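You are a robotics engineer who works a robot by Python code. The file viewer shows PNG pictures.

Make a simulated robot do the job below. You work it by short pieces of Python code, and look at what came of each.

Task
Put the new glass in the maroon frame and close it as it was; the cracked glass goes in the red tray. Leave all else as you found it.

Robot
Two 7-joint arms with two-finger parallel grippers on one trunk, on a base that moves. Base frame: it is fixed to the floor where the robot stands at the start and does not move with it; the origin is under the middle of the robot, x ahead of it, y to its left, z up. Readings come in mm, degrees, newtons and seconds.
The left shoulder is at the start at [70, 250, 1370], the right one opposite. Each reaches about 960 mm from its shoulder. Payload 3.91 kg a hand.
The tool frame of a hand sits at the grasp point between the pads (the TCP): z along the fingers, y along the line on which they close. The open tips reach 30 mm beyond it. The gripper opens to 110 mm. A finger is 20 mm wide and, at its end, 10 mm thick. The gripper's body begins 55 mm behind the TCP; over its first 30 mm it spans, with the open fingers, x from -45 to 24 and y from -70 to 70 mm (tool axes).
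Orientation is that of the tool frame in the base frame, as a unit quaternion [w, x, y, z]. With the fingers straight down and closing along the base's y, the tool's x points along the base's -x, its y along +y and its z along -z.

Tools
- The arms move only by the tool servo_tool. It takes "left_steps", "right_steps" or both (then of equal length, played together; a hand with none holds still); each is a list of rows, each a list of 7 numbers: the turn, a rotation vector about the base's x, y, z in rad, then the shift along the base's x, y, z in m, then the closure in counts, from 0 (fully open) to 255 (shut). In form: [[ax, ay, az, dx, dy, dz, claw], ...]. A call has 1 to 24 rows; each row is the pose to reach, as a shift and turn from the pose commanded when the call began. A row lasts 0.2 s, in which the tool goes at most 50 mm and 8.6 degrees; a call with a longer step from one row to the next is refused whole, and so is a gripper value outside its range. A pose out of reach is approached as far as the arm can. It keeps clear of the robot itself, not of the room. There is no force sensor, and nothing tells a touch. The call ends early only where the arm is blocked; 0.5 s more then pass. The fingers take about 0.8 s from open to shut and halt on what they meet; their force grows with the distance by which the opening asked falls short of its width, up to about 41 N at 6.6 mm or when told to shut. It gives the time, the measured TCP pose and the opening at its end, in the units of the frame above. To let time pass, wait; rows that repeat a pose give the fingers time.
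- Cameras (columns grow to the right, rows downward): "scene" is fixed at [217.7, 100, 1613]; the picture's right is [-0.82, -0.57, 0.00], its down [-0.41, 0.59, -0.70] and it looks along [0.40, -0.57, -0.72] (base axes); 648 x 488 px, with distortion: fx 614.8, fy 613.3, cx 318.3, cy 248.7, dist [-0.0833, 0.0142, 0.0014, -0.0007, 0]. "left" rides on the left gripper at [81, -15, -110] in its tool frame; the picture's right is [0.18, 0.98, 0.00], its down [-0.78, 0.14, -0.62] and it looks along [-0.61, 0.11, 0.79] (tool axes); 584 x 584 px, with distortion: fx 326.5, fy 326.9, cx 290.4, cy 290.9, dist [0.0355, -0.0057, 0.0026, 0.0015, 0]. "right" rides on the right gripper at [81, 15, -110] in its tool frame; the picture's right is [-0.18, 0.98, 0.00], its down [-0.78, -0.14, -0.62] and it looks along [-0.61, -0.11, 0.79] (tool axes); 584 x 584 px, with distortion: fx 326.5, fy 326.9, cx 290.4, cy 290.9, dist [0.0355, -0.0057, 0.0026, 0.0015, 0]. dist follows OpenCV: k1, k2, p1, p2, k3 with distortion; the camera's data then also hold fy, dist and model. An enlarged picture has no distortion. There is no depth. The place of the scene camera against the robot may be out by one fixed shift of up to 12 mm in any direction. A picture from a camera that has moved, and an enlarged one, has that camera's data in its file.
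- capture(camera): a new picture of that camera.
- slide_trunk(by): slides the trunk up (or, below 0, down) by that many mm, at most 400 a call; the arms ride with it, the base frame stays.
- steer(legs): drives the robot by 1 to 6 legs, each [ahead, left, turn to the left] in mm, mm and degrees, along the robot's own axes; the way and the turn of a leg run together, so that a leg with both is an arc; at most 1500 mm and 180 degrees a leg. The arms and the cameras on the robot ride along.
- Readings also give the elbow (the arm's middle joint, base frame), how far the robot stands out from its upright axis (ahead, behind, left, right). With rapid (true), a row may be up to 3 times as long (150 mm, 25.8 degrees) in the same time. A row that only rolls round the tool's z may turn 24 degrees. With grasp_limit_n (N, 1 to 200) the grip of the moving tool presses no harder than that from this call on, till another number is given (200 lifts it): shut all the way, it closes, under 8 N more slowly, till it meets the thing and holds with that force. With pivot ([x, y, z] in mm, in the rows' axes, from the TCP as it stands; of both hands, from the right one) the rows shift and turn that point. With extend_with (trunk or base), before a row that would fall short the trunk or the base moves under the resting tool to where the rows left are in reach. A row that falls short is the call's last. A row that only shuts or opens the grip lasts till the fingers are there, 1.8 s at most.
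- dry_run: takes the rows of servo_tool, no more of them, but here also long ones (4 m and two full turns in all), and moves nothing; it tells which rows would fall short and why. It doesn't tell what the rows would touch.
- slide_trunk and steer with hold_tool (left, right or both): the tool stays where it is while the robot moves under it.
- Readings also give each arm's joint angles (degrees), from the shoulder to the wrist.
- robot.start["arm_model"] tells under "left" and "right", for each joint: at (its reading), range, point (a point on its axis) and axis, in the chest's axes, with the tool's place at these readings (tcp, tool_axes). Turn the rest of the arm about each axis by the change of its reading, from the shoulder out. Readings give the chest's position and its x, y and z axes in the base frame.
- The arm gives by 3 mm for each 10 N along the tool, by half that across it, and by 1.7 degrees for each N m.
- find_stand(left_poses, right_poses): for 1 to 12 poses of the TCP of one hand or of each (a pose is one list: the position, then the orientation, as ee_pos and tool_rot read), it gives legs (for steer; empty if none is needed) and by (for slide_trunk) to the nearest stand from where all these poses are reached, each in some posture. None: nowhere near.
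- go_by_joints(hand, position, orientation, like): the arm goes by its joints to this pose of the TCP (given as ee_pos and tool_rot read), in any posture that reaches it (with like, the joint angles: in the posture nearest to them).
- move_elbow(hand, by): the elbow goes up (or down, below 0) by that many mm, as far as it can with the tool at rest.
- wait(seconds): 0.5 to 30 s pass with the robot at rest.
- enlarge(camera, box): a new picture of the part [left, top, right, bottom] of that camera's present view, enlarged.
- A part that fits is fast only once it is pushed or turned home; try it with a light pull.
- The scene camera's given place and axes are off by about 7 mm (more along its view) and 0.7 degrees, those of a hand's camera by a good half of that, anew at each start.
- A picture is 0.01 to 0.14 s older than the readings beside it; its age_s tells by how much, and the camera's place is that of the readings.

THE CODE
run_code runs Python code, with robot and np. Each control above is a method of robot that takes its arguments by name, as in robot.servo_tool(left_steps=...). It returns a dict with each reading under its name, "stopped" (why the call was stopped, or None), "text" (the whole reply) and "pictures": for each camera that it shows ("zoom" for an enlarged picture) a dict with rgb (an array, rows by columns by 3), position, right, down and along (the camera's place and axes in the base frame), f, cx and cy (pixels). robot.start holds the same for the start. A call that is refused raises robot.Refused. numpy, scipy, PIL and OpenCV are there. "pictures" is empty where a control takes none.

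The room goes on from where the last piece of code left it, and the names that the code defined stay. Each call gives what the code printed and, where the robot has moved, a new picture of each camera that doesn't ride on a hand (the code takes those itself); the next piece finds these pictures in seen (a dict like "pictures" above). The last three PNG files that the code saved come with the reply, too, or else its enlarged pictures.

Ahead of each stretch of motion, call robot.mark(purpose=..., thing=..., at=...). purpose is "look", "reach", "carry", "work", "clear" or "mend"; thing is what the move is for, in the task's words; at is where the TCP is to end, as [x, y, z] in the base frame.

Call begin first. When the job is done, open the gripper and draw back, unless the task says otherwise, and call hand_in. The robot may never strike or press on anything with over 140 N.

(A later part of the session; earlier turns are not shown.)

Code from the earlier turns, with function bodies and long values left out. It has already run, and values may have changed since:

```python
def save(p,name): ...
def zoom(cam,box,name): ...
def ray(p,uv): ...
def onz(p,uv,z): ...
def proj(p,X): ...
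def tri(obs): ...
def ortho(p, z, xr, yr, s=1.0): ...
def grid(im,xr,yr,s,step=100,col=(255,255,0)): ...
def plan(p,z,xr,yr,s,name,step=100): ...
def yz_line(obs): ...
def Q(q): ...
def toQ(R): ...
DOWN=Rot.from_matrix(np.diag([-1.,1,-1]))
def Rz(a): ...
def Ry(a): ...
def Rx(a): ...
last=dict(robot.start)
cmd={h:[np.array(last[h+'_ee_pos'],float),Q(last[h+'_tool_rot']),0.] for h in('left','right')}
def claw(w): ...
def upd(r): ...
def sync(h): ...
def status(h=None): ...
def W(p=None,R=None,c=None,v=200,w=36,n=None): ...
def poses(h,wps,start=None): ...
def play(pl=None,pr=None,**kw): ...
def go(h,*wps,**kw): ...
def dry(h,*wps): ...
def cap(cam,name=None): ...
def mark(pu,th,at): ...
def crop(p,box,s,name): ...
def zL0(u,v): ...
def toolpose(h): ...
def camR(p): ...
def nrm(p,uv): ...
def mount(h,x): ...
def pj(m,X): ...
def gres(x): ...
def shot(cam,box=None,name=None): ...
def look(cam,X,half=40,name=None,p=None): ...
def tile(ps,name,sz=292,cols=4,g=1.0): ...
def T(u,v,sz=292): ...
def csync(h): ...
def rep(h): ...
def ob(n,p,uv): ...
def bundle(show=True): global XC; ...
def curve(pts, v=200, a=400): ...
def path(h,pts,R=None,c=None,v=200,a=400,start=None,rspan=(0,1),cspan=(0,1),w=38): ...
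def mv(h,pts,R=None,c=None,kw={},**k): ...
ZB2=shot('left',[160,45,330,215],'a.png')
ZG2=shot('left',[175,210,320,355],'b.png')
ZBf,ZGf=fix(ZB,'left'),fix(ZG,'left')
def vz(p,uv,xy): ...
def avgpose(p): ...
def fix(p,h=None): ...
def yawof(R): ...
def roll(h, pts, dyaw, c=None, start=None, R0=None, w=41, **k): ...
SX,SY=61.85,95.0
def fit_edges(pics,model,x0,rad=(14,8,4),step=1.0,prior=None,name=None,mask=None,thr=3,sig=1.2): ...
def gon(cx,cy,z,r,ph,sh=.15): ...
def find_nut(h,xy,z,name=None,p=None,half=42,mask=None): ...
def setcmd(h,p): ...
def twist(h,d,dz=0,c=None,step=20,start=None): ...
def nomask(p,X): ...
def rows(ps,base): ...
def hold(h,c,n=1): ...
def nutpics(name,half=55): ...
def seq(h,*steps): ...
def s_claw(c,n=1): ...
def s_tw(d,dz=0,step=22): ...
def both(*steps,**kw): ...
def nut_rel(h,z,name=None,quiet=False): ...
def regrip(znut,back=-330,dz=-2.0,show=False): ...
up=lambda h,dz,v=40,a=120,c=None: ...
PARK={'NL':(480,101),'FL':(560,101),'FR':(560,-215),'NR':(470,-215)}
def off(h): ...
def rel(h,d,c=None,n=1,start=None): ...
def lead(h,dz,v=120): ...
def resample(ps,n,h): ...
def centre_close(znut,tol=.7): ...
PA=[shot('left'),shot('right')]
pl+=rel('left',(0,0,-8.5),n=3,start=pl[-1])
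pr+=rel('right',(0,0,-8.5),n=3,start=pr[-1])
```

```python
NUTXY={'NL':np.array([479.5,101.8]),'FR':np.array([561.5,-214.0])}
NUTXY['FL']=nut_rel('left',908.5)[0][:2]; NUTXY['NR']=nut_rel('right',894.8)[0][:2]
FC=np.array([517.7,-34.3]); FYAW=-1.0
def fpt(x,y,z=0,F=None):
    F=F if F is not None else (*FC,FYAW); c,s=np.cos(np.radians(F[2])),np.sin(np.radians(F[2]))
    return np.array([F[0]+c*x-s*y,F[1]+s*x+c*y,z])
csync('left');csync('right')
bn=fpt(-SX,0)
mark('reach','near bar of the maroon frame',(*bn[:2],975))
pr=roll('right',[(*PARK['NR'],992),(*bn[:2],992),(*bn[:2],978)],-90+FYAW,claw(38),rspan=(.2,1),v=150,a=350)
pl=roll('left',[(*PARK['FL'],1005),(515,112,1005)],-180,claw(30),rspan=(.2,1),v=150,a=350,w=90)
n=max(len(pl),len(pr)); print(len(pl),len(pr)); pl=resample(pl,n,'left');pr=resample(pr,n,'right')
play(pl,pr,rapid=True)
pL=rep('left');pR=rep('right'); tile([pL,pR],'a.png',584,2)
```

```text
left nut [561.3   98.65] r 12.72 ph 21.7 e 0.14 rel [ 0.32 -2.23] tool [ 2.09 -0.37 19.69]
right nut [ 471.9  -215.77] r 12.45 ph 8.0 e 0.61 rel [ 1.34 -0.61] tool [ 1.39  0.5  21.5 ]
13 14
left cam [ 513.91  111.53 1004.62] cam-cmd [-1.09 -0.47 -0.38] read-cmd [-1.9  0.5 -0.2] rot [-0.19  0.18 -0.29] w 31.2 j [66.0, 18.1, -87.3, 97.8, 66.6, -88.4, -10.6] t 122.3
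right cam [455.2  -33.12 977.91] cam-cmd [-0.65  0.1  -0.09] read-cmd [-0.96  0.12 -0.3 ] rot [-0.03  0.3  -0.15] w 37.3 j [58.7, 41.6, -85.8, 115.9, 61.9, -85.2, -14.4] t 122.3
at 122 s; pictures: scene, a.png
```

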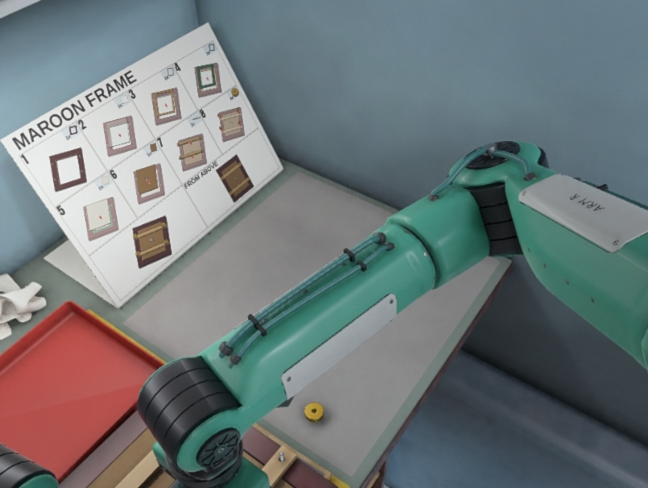

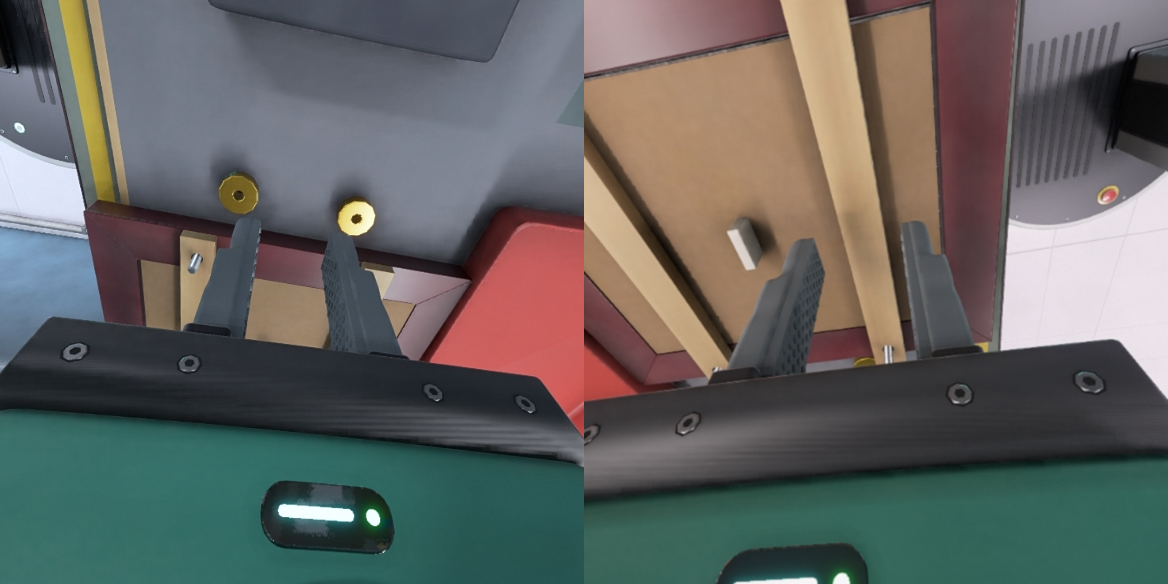

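```python
def fingermask(p,X):
    # true for points not hidden by the own fingers or body
    if p.get('cam') not in('left','right'): return np.ones(len(X),bool)
    o=p['cR'].inv().apply(p['position']-p['cp']); t=p['cR'].inv().apply(X-p['cp']); d=t-o; ok=np.ones(len(X),bool)
    def hit(lo,hi):
        with np.errstate(divide='ignore',invalid='ignore'):
            a=(np.array(lo)-o)/d;b=(np.array(hi)-o)/d
        t0=np.minimum(a,b).max(1);t1=np.maximum(a,b).min(1); return (t0<t1)&(t0<1)&(t1>0)
    w=p['w']/2
    for s in(-1,1):
        y=sorted([s*(w-1),s*(w+12.5)]); ok&=~hit([-12,y[0],-60],[12,y[1],32])
        y=sorted([s*(w-1),s*(w+18)]); ok&=~hit([-13,y[0],-60],[13,y[1],10])
    ok&=~hit([-46,-75,-200],[25.5,75,-53])
    return ok
def rect(F,hx,hy,z,sides='FNLR',sh=3):
    S={'F':((hx,-hy+sh),(hx,hy-sh)),'N':((-hx,-hy+sh),(-hx,hy-sh)),'L':((-hx+sh,hy),(hx-sh,hy)),'R':((-hx+sh,-hy),(hx-sh,-hy))}
    return [(fpt(*S[k][0],z,F),fpt(*S[k][1],z,F)) for k in sides]
zr=[shot('right',b) for b in([180,0,380,200],[220,170,400,350])]
x,e,n=fit_edges(zr,lambda x:rect((x[0],-34,x[1]),x[2],90,926,'FN'),[456,-1,10.5],rad=(20,8,4),name='a.png',mask=fingermask); print(x,e,n); BAR=x
x,e,n=fit_edges([PA[0],PA[1],pL,pR],lambda x:rect(x[:3],x[3],x[4],x[5])+rect(x[:3],x[6],x[7],x[5]),[*FC,FYAW,134.8,109.2,917.5,104.8,79.2],rad=(5,3,2),name='b.png',mask=fingermask,sig=.8); print(x,e,n)
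```

```text
[454.82  -1.18  10.96] 0.09679891807877328 372
[517.3  -34.15  -1.29 134.87 108.96 914.78 102.71  79.29] 0.5486488006632831 2060
at 122 s; pictures: a.png
```

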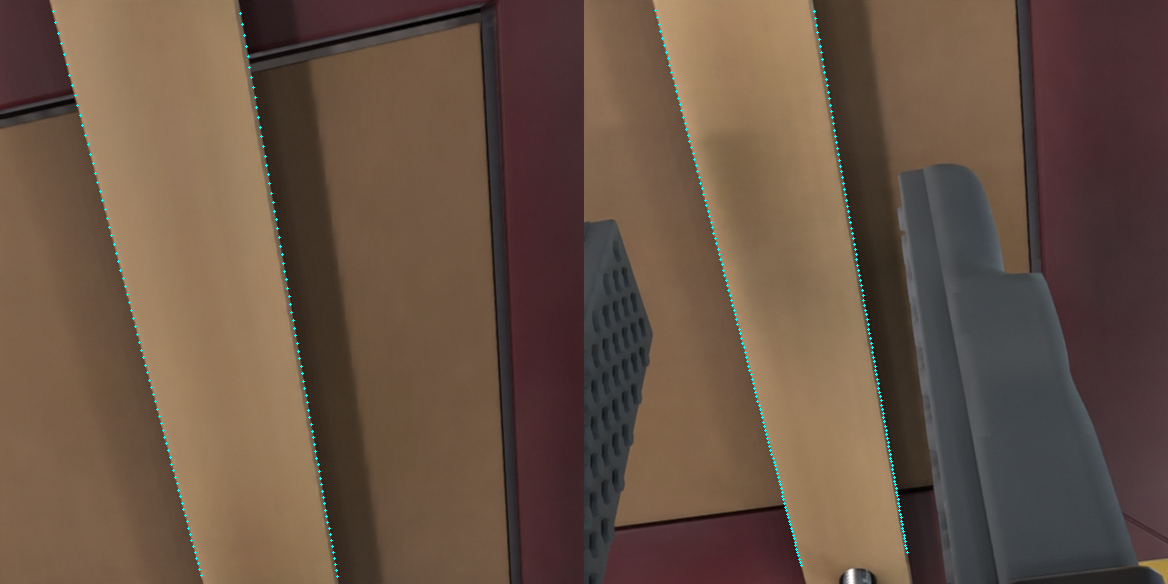

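```python
setcmd('right',pR)
mv('right',[(BAR[0],-33.2,948.7)],Rz(90+BAR[1])*DOWN,claw(32),v=70,a=200)
go('right',W(c=255,n=1)); p=rep('right')
mark('carry','near bar of the maroon frame',(455,-385,917))
mv('right',[cmd['right'][0]+[0,0,38]],v=40,a=120)
pR=rep('right');pL=shot('left'); tile([pL,pR],'a.png',584,2)
```

```text
right cam [455.42 -32.93 949.93] cam-cmd [0.6  0.27 1.23] read-cmd [-0.62  0.9   1.4 ] rot [-0.13 -0.36  0.26] w 20.7 j [56.4, 40.9, -87.2, 113.8, 58.4, -82.8, -14.8] t 124.6
right cam [455.99 -33.29 987.24] cam-cmd [ 1.18 -0.09  0.54] read-cmd [0.28 0.3  0.3 ] rot [-0.11 -0.21  0.29] w 20.7 j [59.0, 41.8, -85.0, 117.0, 61.8, -86.4, -13.9] t 126.5
at 126 s; pictures: scene, a.png
```

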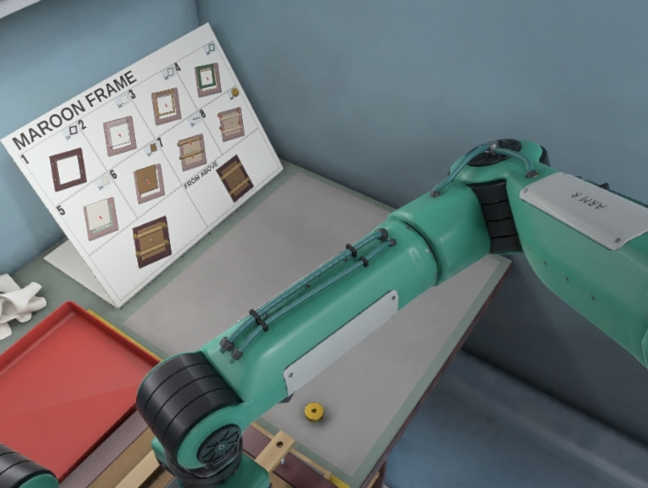

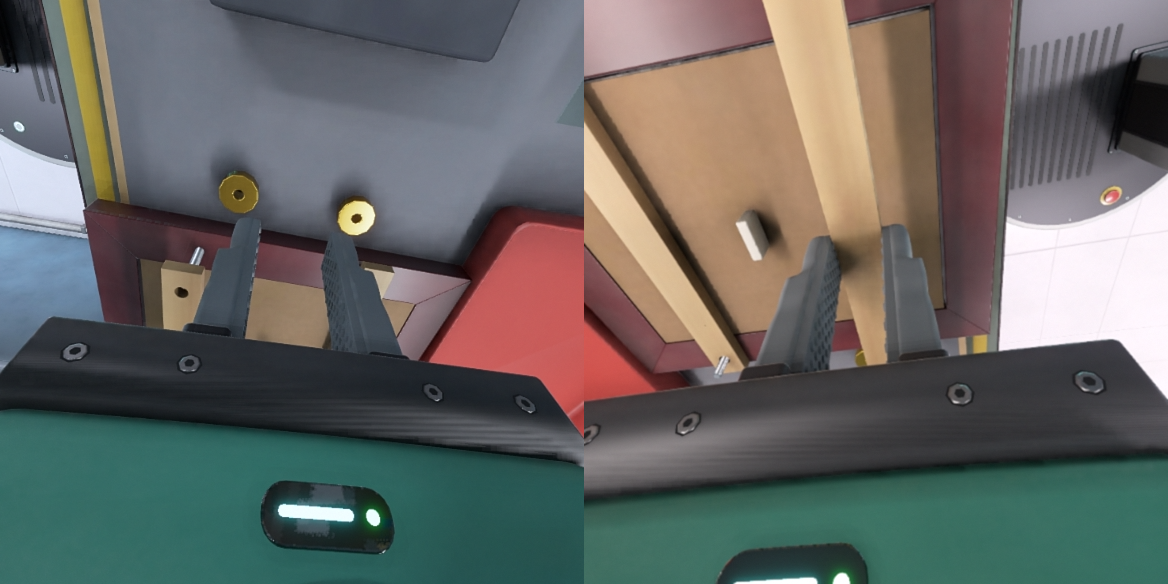

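```python
BP={'N':(455,-372),'F':(560,-372)}
ps=path('right',[(*BP['N'],988),(*BP['N'],924)],Rz(90)*DOWN,v=220,a=400); ps+=rel('right',(0,0,-8),n=3,start=ps[-1])
play(None,ps); a=rep('right'); ZBARSET=a['cp'][2]
mark('clear','near bar of the maroon frame',(*BP['N'],990))
go('right',W(c=claw(36),n=1)); b=rep('right'); tile([a,b],'a.png',584,2); print(last['stands out'])
bf=fpt(SX,0,0,(517.3,-33.8,-1.2))
mark('reach','far bar of the maroon frame',(*bf[:2],978))
mv('right',[(*BP['N'],995),(*bf[:2],995),(*bf[:2],978)],Rz(90-1.2)*DOWN,claw(38),v=220,a=400)
pR=rep('right')
zr=[shot('right',b) for b in([180,0,380,200],[220,170,400,350])]
x,e,n=fit_edges(zr,lambda x:rect((x[0],-34,x[1]),x[2],90,926,'FN'),[bf[0],-1.2,10.9],rad=(20,8,4),name='b.png',mask=fingermask); print(x,e,n); BAR=x
```

```text
right cam [ 456.32 -372.49  917.01] cam-cmd [ 1.32 -0.49  1.01] read-cmd [ 0.5 -0.8  1.5] rot [-0.29 -0.35  0.14] w 20.7 j [52.8, 75.3, -86.8, 101.3, 72.0, -59.7, -59.4] t 130.0
right cam [ 456.38 -373.09  916.6 ] cam-cmd [ 1.38 -1.09  0.6 ] read-cmd [ 0.3 -1.2  1. ] rot [-0.26 -0.36  0.14] w 35.6 j [52.7, 75.3, -86.8, 101.1, 72.2, -59.7, -59.6] t 130.5
[569.0, 290.0, 416.0, 704.0]
right cam [580.08 -36.24 979.05] cam-cmd [ 0.94 -1.15  1.05] read-cmd [ 0.16 -1.4   1.4 ] rot [-0.09 -0.45  0.16] w 38.0 j [63.8, 34.9, -83.8, 95.1, 67.1, -82.8, -28.4] t 133.5
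[580.01  -1.17  10.75] 0.16634182392960806 372
at 134 s; pictures: scene, a.png, b.png
```

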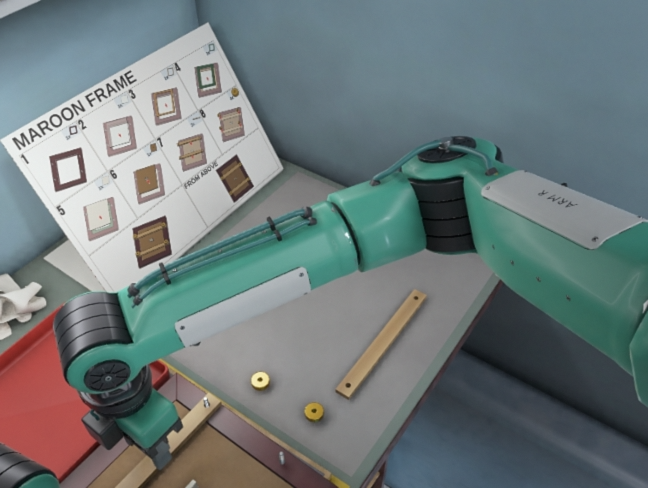

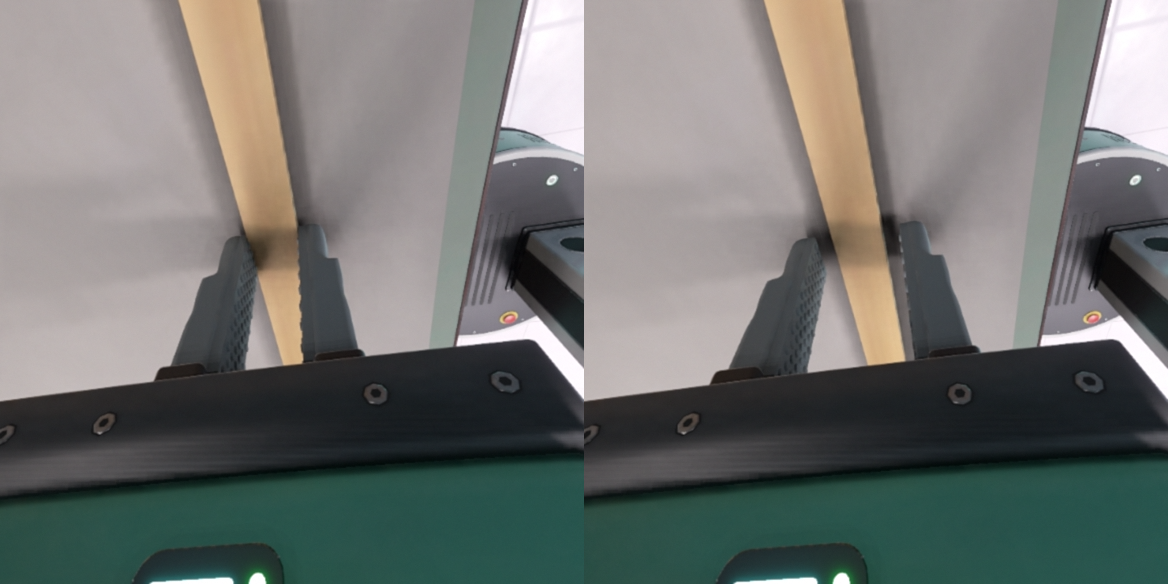

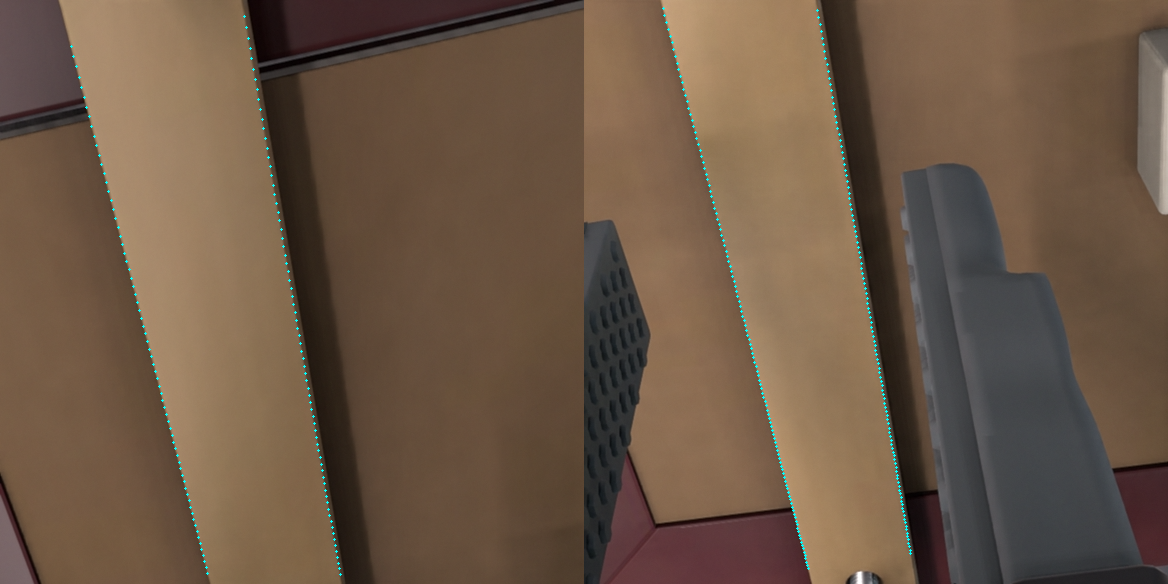

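```python
setcmd('right',pR)
mv('right',[(BAR[0],-35.4,949.2)],Rz(90+BAR[1])*DOWN,claw(32),v=70,a=200)
go('right',W(c=255,n=1)); p=rep('right')
mark('carry','far bar of the maroon frame',(*BP['F'],917))
mv('right',[cmd['right'][0]+[0,0,38]],v=45,a=150)
pR=rep('right');pL=shot('left'); tile([pL,pR],'a.png',584,2)
```

```text
right cam [579.47 -35.07 948.18] cam-cmd [-0.54  0.33 -1.02] read-cmd [-1.31  0.7  -1.6 ] rot [0.22 0.06 0.03] w 20.5 j [61.5, 33.7, -84.4, 92.1, 65.8, -80.3, -29.6] t 135.7
right cam [579.88 -35.5  987.3 ] cam-cmd [-0.12 -0.1   0.1 ] read-cmd [-1.61  0.    0.  ] rot [ 0.18  0.01 -0.05] w 20.5 j [63.9, 34.9, -82.7, 95.4, 67.9, -83.9, -28.5] t 137.2
at 137 s; pictures: scene, a.png
```

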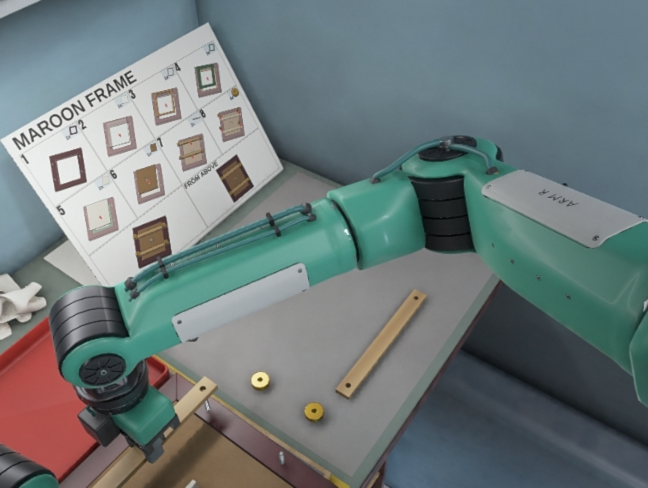

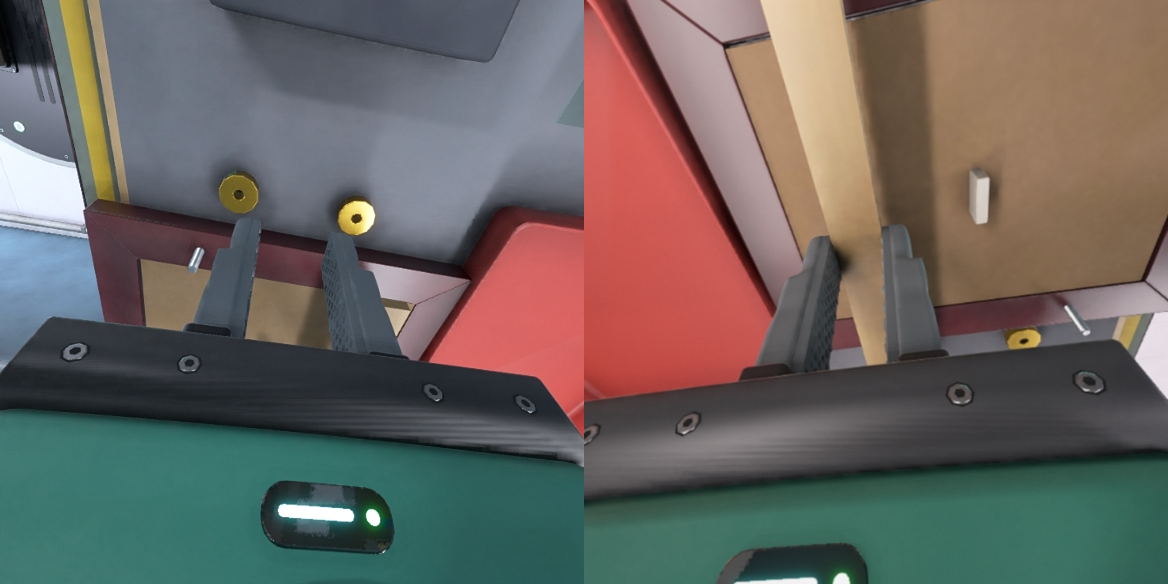

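```python
ps=path('right',[(*BP['F'],988),(*BP['F'],923)],Rz(90)*DOWN,v=220,a=400); ps+=rel('right',(0,0,-8),n=3,start=ps[-1])
play(None,ps); a=rep('right')
mark('clear','far bar of the maroon frame',(*BP['F'],990))
go('right',W(c=claw(36),n=1)); b=rep('right'); print(last['stands out'])
RL,RR=Rz(-90)*DOWN,Rz(90)*DOWN
def dry2(L,Rr):
    r=robot.dry_run(left_steps=rows([(np.array(p,float),R,0) for p,R in L],cmd['left']),right_steps=rows([(np.array(p,float),R,0) for p,R in Rr],cmd['right'])); print(r['text'])
for sx in(-1,1):
    C=[(517,-34,990),(517,-34,950),(517,-34,1000),(529,238,1000),(529,238,950)]
    dry2([((c[0]+sx*SX,c[1]+SY,c[2]),RL) for c in C],[((c[0]-sx*SX,c[1]-SY,c[2]),RR) for c in C])
for tilt in(12,):
    C=[(529,238,1000),(529,238,965),(529,238,1000),(510,-40,1000),(510,-40,930),(529,238,1000),(762,-12,1000),(762,-12,930),(762,-12,1000),(755,256,1000),(755,256,940),(529,238,1000)]
    dry2([((c[0],c[1]+95,c[2]),Rx(-tilt)*RL) for c in C],[((c[0],c[1]-95,c[2]),Rx(tilt)*RR) for c in C])
print((Rx(-12)*RL).apply([0,0,1]))
```

```text
right cam [ 560.64 -372.57  913.07] cam-cmd [ 0.64 -0.57 -1.93] read-cmd [ 0.7 -0.9 -2.3] rot [ 0.19  0.28 -0.13] w 20.5 j [56.2, 62.9, -82.4, 83.1, 77.1, -65.9, -68.0] t 140.5
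right cam [ 561.1  -372.83  913.59] cam-cmd [ 1.1  -0.83 -1.41] read-cmd [ 1.2 -1.2 -1.8] rot [ 0.15  0.38 -0.15] w 35.4 j [56.2, 62.9, -82.4, 83.0, 77.2, -66.0, -68.1] t 141.0
[617.0, 290.0, 416.0, 669.0]
every row is in reach
every row is in reach
left hand would fall short: row 8 (row 8: the arm is stretched; short by 9.0 mm and 0.0 degrees; another posture of the arm reaches the last pose; with extend_with the robot looks for a place from which the rows are in reach)
[ 0.   -0.21 -0.98]
at 141 s; pictures: scene
```

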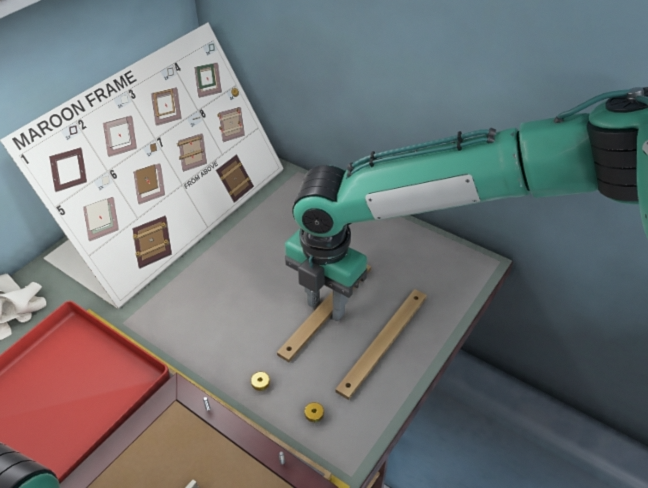

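```python
ZBOARD,ZMAT=895.5,882.
for n,a,b,z in [('blk top FR',(98,495),(135,516),930.5),('blk top FL',(331,531),(398,556),930.5),('blk top NL',(479,164),(457,138),930.5),('blk top NR',(181,106),(116,69),930.5)]:
    print(n,onz(ZBf,a,z),onz(ZB2,b,z))
for n,a,b in [('gl NR',(85,93),(54,67)),('gl NL',(494,154),(531,136)),('gl FR',(29,427),(82,459)),('gl FL',(341,462),(441,498))]:
    print(n,onz(ZGf,a,913),onz(ZG2,b,913))
pL=shot('left')
Zb=shot('left',[180,0,540,140],'a.png'); Zg=shot('left',[484,40,584,160],'b.png')
plan(PA[0],913,(600,760),(100,260),4,'c.png',20)
```

```text
blk top FR [591.58 193.78 930.5 ] [588.93 196.24 930.5 ]
blk top FL [590.22 281.5  930.5 ] [587.2  284.15 930.5 ]
blk top NL [463.37 279.18 930.5 ] [461.65 281.26 930.5 ]
blk top NR [464.49 192.   930.5 ] [462.37 194.26 930.5 ]
gl NR [649.52 175.15 913.  ] [646.84 177.06 913.  ]
gl NL [647.79 332.26 913.  ] [644.09 333.52 913.  ]
gl FR [857.15 178.22 913.  ] [854.24 179.64 913.  ]
gl FL [853.23 335.84 913.  ] [849.39 337.07 913.  ]
at 141 s; pictures: a.png, b.png, c.png
```

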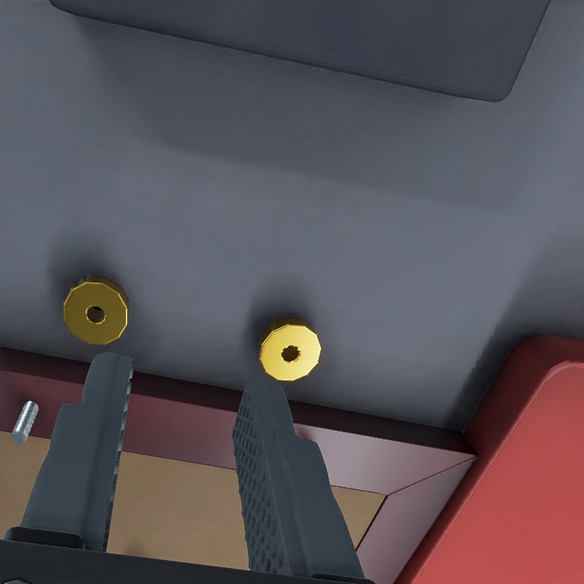

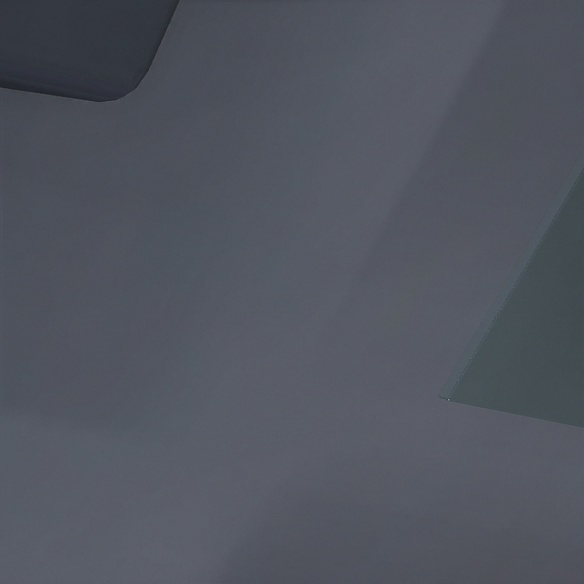

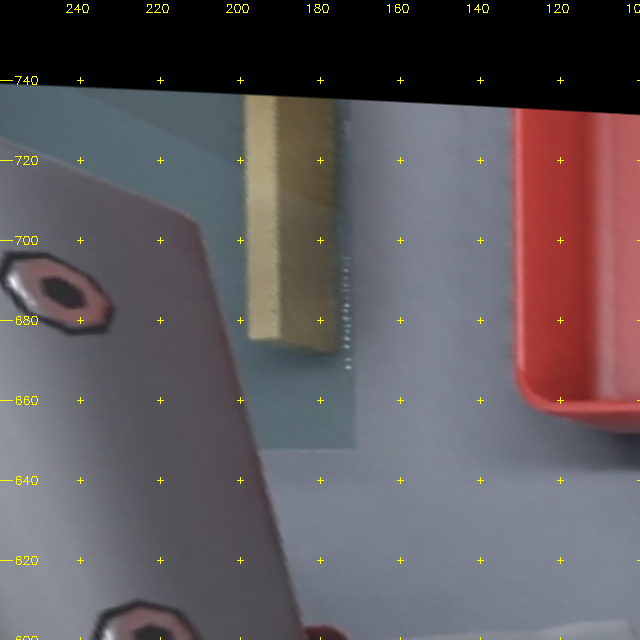

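```python
print(onz(Zb,(508,99),930.5),onz(Zb,(50,6),930.5),onz(Zg,(443,400),913))
F0=(517.4,-34.1,-1.2)
sNL,sFR=fpt(-SX,SY,0,F0),fpt(SX,-SY,0,F0)
csync('left');csync('right')
mark('reach','maroon frame',(sFR[0],sFR[1]-3,950))
pr=path('right',[(*BP['F'],995),(sFR[0],sFR[1]-3,995),(sFR[0],sFR[1]-3,980)],Rz(-1.2)*RR,claw(24),v=220)
pl=path('left',[(sNL[0],sNL[1]+3,1000),(sNL[0],sNL[1]+3,980)],Rz(-1.2)*RL,claw(24),v=100)
play(resample(pl,len(pr),'left'),pr)
pL=rep('left');pR=rep('right')
zs=[look('left',(*sNL[:2],932),40,None,pL),look('right',(*sFR[:2],932),40,None,pR)]; tile(zs,'a.png',584,2,1.2); tile([pL,pR],'b.png',584,2)
```

```text
[589.07 194.71 930.5 ] [463.93 191.73 930.5 ] [646.18 175.53 913.  ]
left cam [458.24  64.88 980.2 ] cam-cmd [ 0.69 -0.3   0.2 ] read-cmd [-0.15  0.03  0.1 ] rot [ 0.32 -0.21 -0.27] w 24.1 j [62.8, 12.5, -90.2, 100.1, 62.3, -89.0, -3.5] t 143.6
right cam [ 576.98 -133.99  981.13] cam-cmd [-0.26 -0.61  1.13] read-cmd [-1.25 -0.43  0.5 ] rot [ 0.19 -0.18  0.18] w 24.6 j [63.6, 46.2, -83.1, 97.7, 70.0, -80.0, -36.9] t 143.6
at 144 s; pictures: scene, a.png, b.png
```

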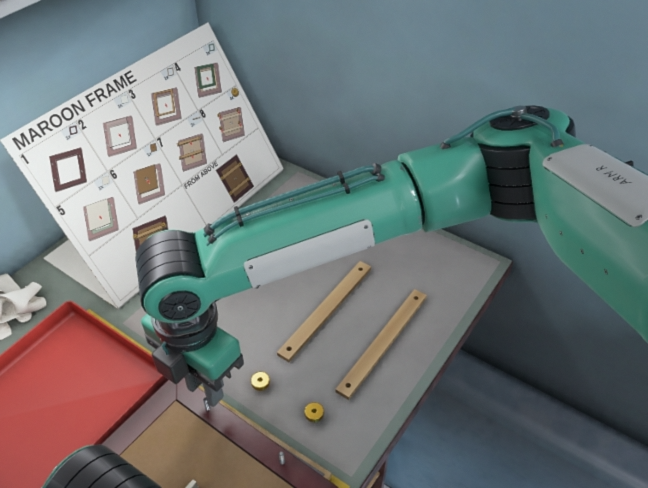

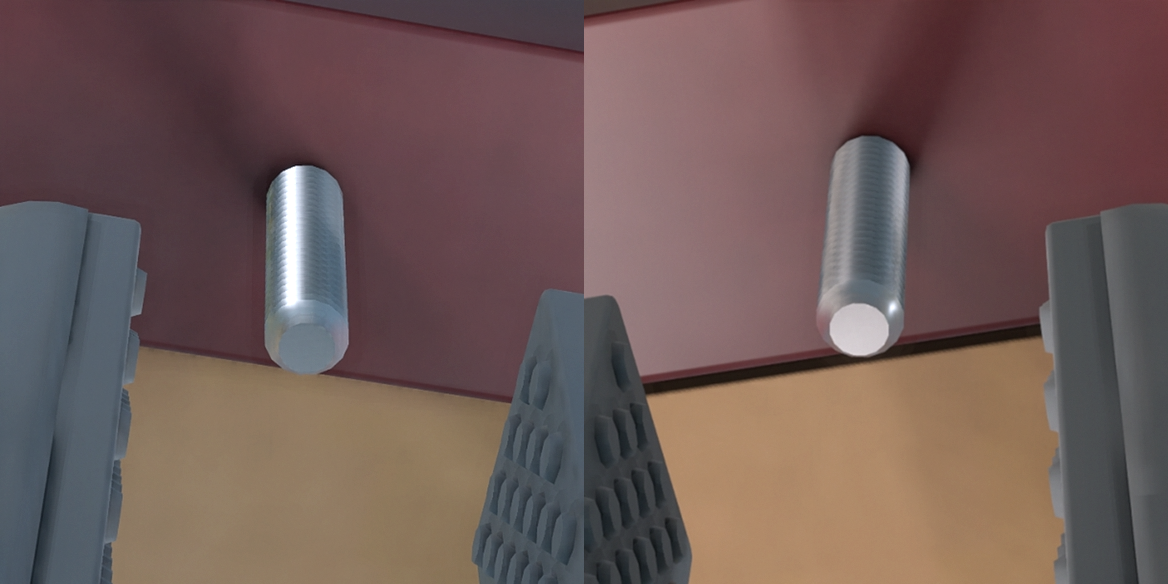

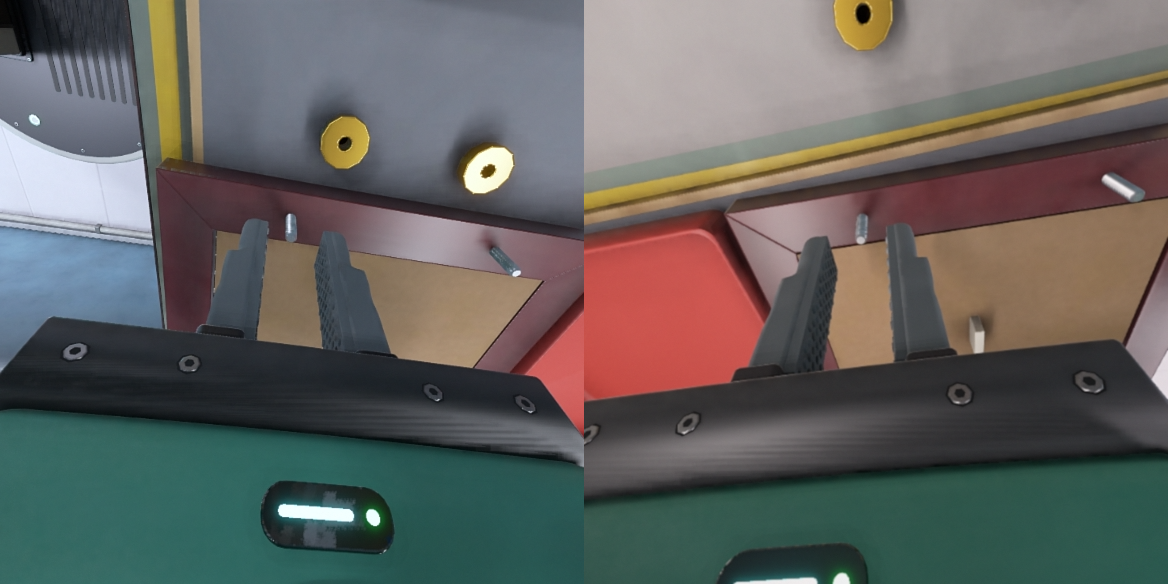

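```python
a=onz(zs[0],(305.5,347),941.2); b=onz(zs[1],(859.5-584,330),941.2); print(a,b,np.linalg.norm(a-b),np.hypot(2*SX,2*SY))
print(np.linalg.norm(a-onz(pL,(517,273),941.2)),np.linalg.norm(b-onz(pR,(554,195),941.2)))
setcmd('left',pL);setcmd('right',pR)
play(path('left',[(a[0],a[1]+3,950)],Rz(-1.2)*RL,claw(16),v=70,a=200),path('right',[(b[0],b[1]-3,950)],Rz(-1.2)*RR,claw(16),v=70,a=200))
N=nutpics('a.png',50)
```

```text
[457.99  62.93 941.2 ] [ 577.66 -133.15  941.2 ] 229.7139923071 226.71940807967897
122.6845321490527 121.50055138507862
left cam [458.63  66.02 948.55] cam-cmd [ 0.65  0.09 -1.45] read-cmd [ 0.41  0.67 -2.2 ] rot [-0.41 -0.09  0.06] w 16.1 j [61.0, 12.6, -92.2, 97.7, 60.5, -85.3, -4.3] t 144.9
right cam [ 575.89 -136.07  950.17] cam-cmd [-1.77  0.09  0.17] read-cmd [-2.56  0.45  0.4 ] rot [-0.36  0.05  0.15] w 15.7 j [61.4, 45.1, -84.0, 94.9, 68.1, -77.8, -37.7] t 144.9
at 145 s; pictures: scene, a.png
```

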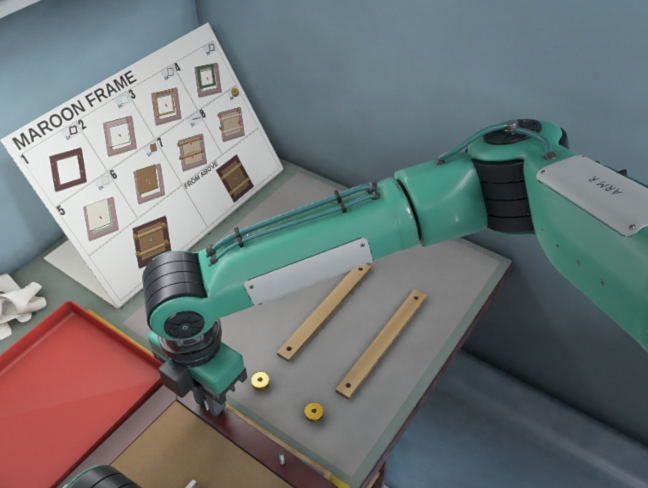

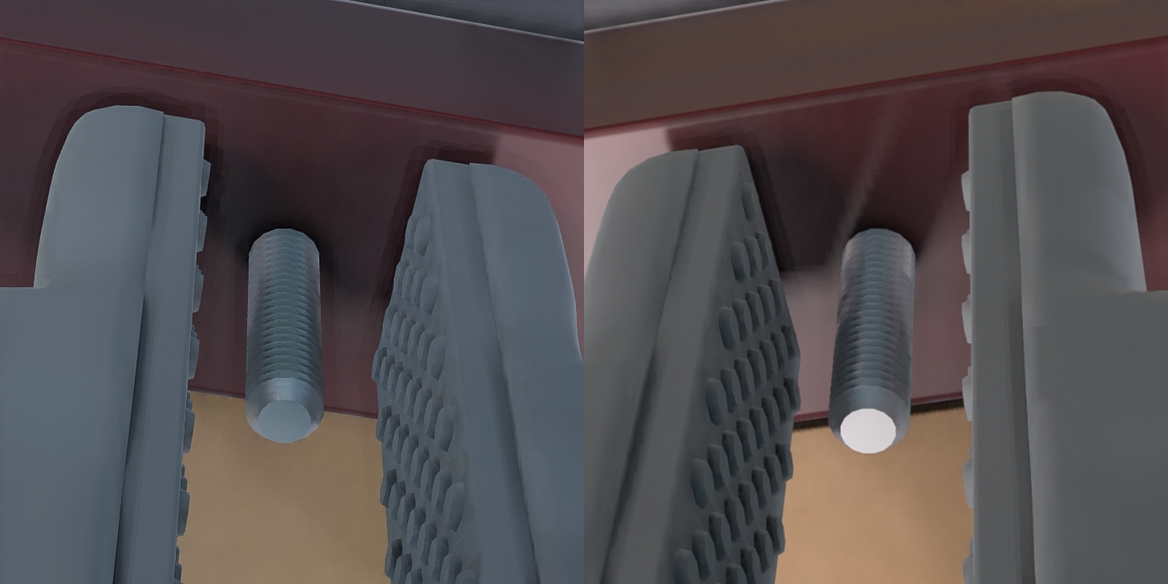

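```python
both(s_claw(255)); print(last['left_gripper_width'],last['right_gripper_width'])
def rigid(offs,dyaw=0,v=120,a=200,cen=None,start=None,rspan=(0,1)):
    st=start or {h:cmd[h] for h in cmd}
    cen=(st['left'][0]+st['right'][0])/2 if cen is None else cen
    X,f=curve([np.zeros(3)]+[np.array(o,float) for o in offs],v,a); f=np.clip((f-rspan[0])/(rspan[1]-rspan[0]),0,1)
    return [[(cen+X[i]+Rz(dyaw*f[i]).apply(st[h][0]-cen),Rz(dyaw*f[i])*st[h][1],st[h][2]) for i in range(len(X))] for h in('left','right')]
GRIPMID=(cmd['left'][0]+cmd['right'][0])/2; print(GRIPMID)
mark('carry','maroon frame',(565,141,950))
play(*rigid([(-4,0,8),(-10,0,30),(-12,0,48)],v=45,a=100))
pL=rep('left');pR=rep('right'); tile([pL,pR],'a.png',584,2)
```

```text
4.6 5.0
[517.82 -35.11 950.  ]
left cam [446.47  65.84 997.23] cam-cmd [ 0.49 -0.09 -0.77] read-cmd [-0.09  0.97 -0.9 ] rot [-0.3   0.09  0.05] w 4.6 j [63.7, 13.1, -89.5, 103.4, 63.5, -90.2, -1.1] t 147.5
right cam [ 564.17 -135.5   998.78] cam-cmd [-1.49  0.66  0.78] read-cmd [-2.26  0.55  0.9 ] rot [-0.23  0.12  0.21] w 4.9 j [63.9, 47.8, -82.0, 101.1, 70.4, -82.4, -35.5] t 147.5
at 147 s; pictures: scene, a.png
```

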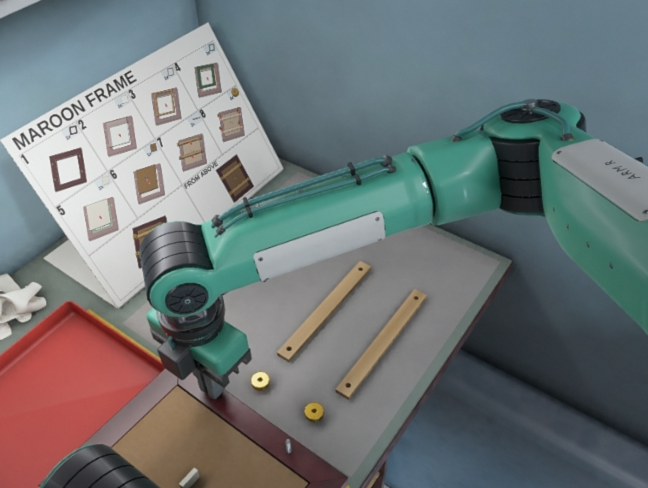

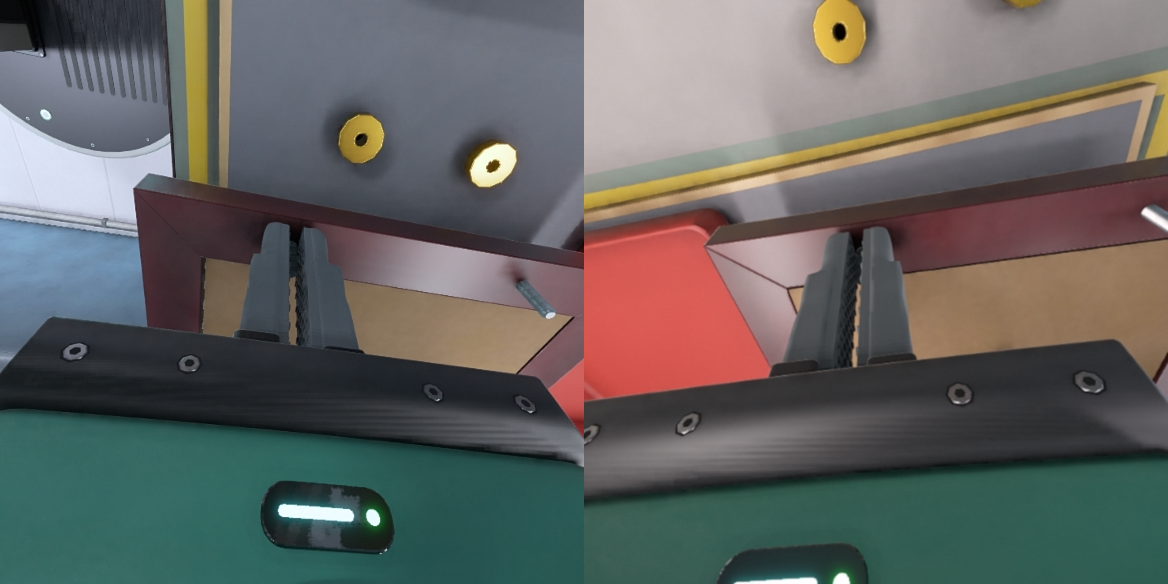

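```python
play(*rigid([(-2.5,272.5,0)],dyaw=2.1,v=130,a=200))
pL=rep('left');pR=rep('right'); tile([pL,pR],'a.png',584,2); status()
```

```text
left cam [440.03 338.05 996.4 ] cam-cmd [ 0.2   1.88 -1.6 ] read-cmd [-1.12  2.24 -1.7 ] rot [-0.68 -0.09  0.27] w 4.6 j [62.1, 53.4, -88.6, 122.2, 64.5, -80.6, -18.4] t 150.8
right cam [567.02 141.25 997.87] cam-cmd [ 0.2   2.65 -0.13] read-cmd [-0.62  2.49 -0.7 ] rot [-0.66  0.   -0.03] w 4.9 j [65.7, 13.1, -84.5, 86.0, 66.0, -88.5, -18.6] t 150.8
left pos [438.7, 338.4, 996.3] err [-1.12  2.24 -1.7 ] roterr [-0.57 -0.09  0.23] w 4.6 j [62.1, 53.4, -88.6, 122.2, 64.5, -80.6, -18.4] elb [296.0, 678.2, 1252.2]
right pos [566.2, 141.1, 997.3] err [-0.62  2.49 -0.7 ] roterr [-0.73  0.08  0.07] w 4.9 j [65.7, 13.1, -84.5, 86.0, 66.0, -88.5, -18.6] elb [431.7, -204.4, 1211.9]
t 150.8 stopped None out [622.0, 290.0, 630.0, 389.0] chest [6.9, 119.0, 1370.7]
at 151 s; pictures: scene, a.png
```

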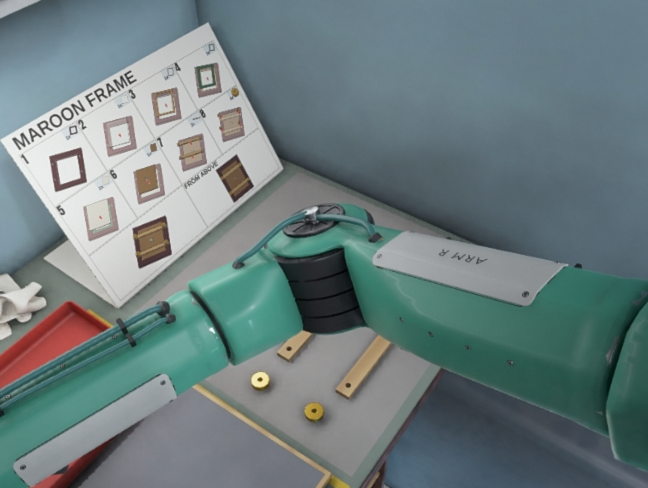

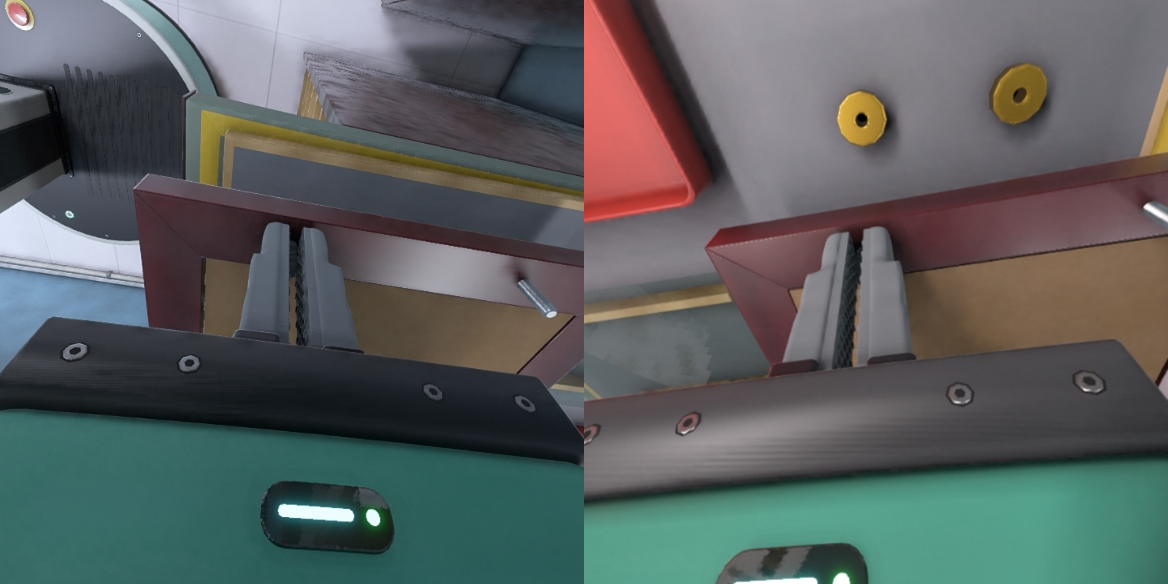

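```python
play(*rigid([(0,-2,-8),(0,-2,-28)],v=22,a=80))
pL=rep('left');pR=rep('right'); tile([pL,pR],'a.png',584,2)
```

```text
left cam [440.14 336.72 969.2 ] cam-cmd [ 0.32  2.55 -0.8 ] read-cmd [-0.02  2.84 -0.8 ] rot [-0.6  -0.05  0.35] w 4.6 j [59.8, 52.3, -89.7, 119.7, 61.8, -78.5, -18.7] t 152.7
right cam [566.54 139.62 969.96] cam-cmd [-0.28  3.01 -0.04] read-cmd [-1.42  2.89 -0.4 ] rot [-0.49 -0.02 -0.16] w 4.9 j [63.7, 12.9, -85.5, 84.1, 64.3, -86.2, -19.6] t 152.7
at 153 s; pictures: scene, a.png
```

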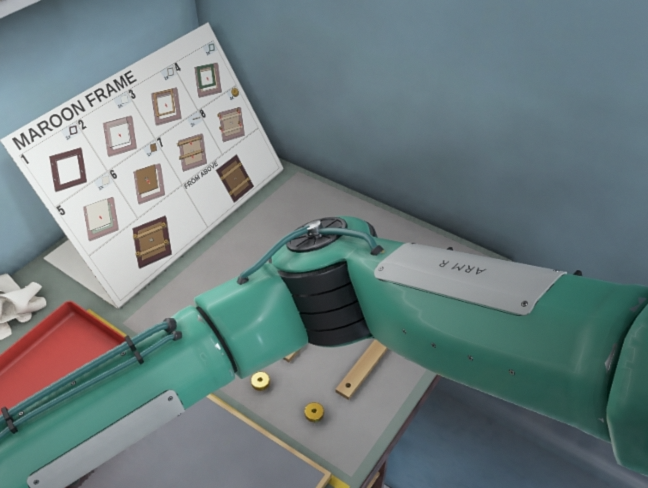

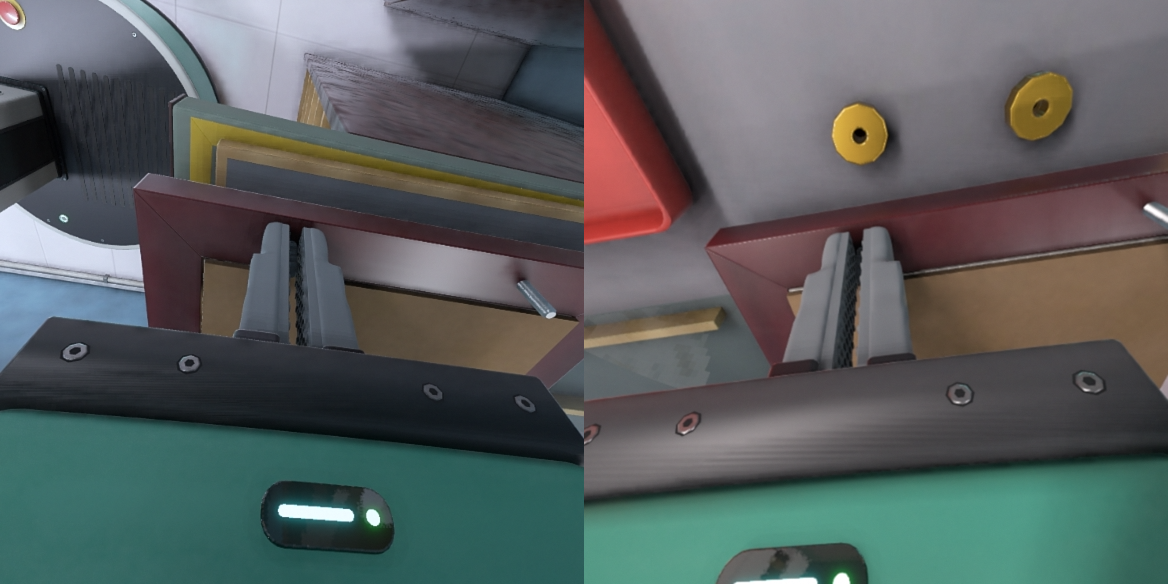

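```python
play(*rigid([(0,0,-20.5)],v=20,a=80))
pL=rep('left');pR=rep('right'); tile([pL,pR],'a.png',584,2)
zs=[shot('left',[380,230,540,390]),shot('right',[330,190,490,350])]; tile(zs,'b.png',584,2,1.2)
```

```text
left cam [441.02 336.78 948.98] cam-cmd [ 1.2   2.62 -0.52] read-cmd [0.38 3.14 0.  ] rot [-0.67 -0.05  0.42] w 4.6 j [59.2, 51.6, -91.6, 117.9, 60.4, -76.2, -18.8] t 154.4
right cam [566.27 140.25 950.02] cam-cmd [-0.55  3.64  0.52] read-cmd [-1.52  3.69  0.6 ] rot [-0.48 -0.   -0.03] w 4.9 j [63.0, 12.5, -87.0, 82.2, 63.8, -84.0, -20.2] t 154.4
at 154 s; pictures: scene, a.png, b.png
```

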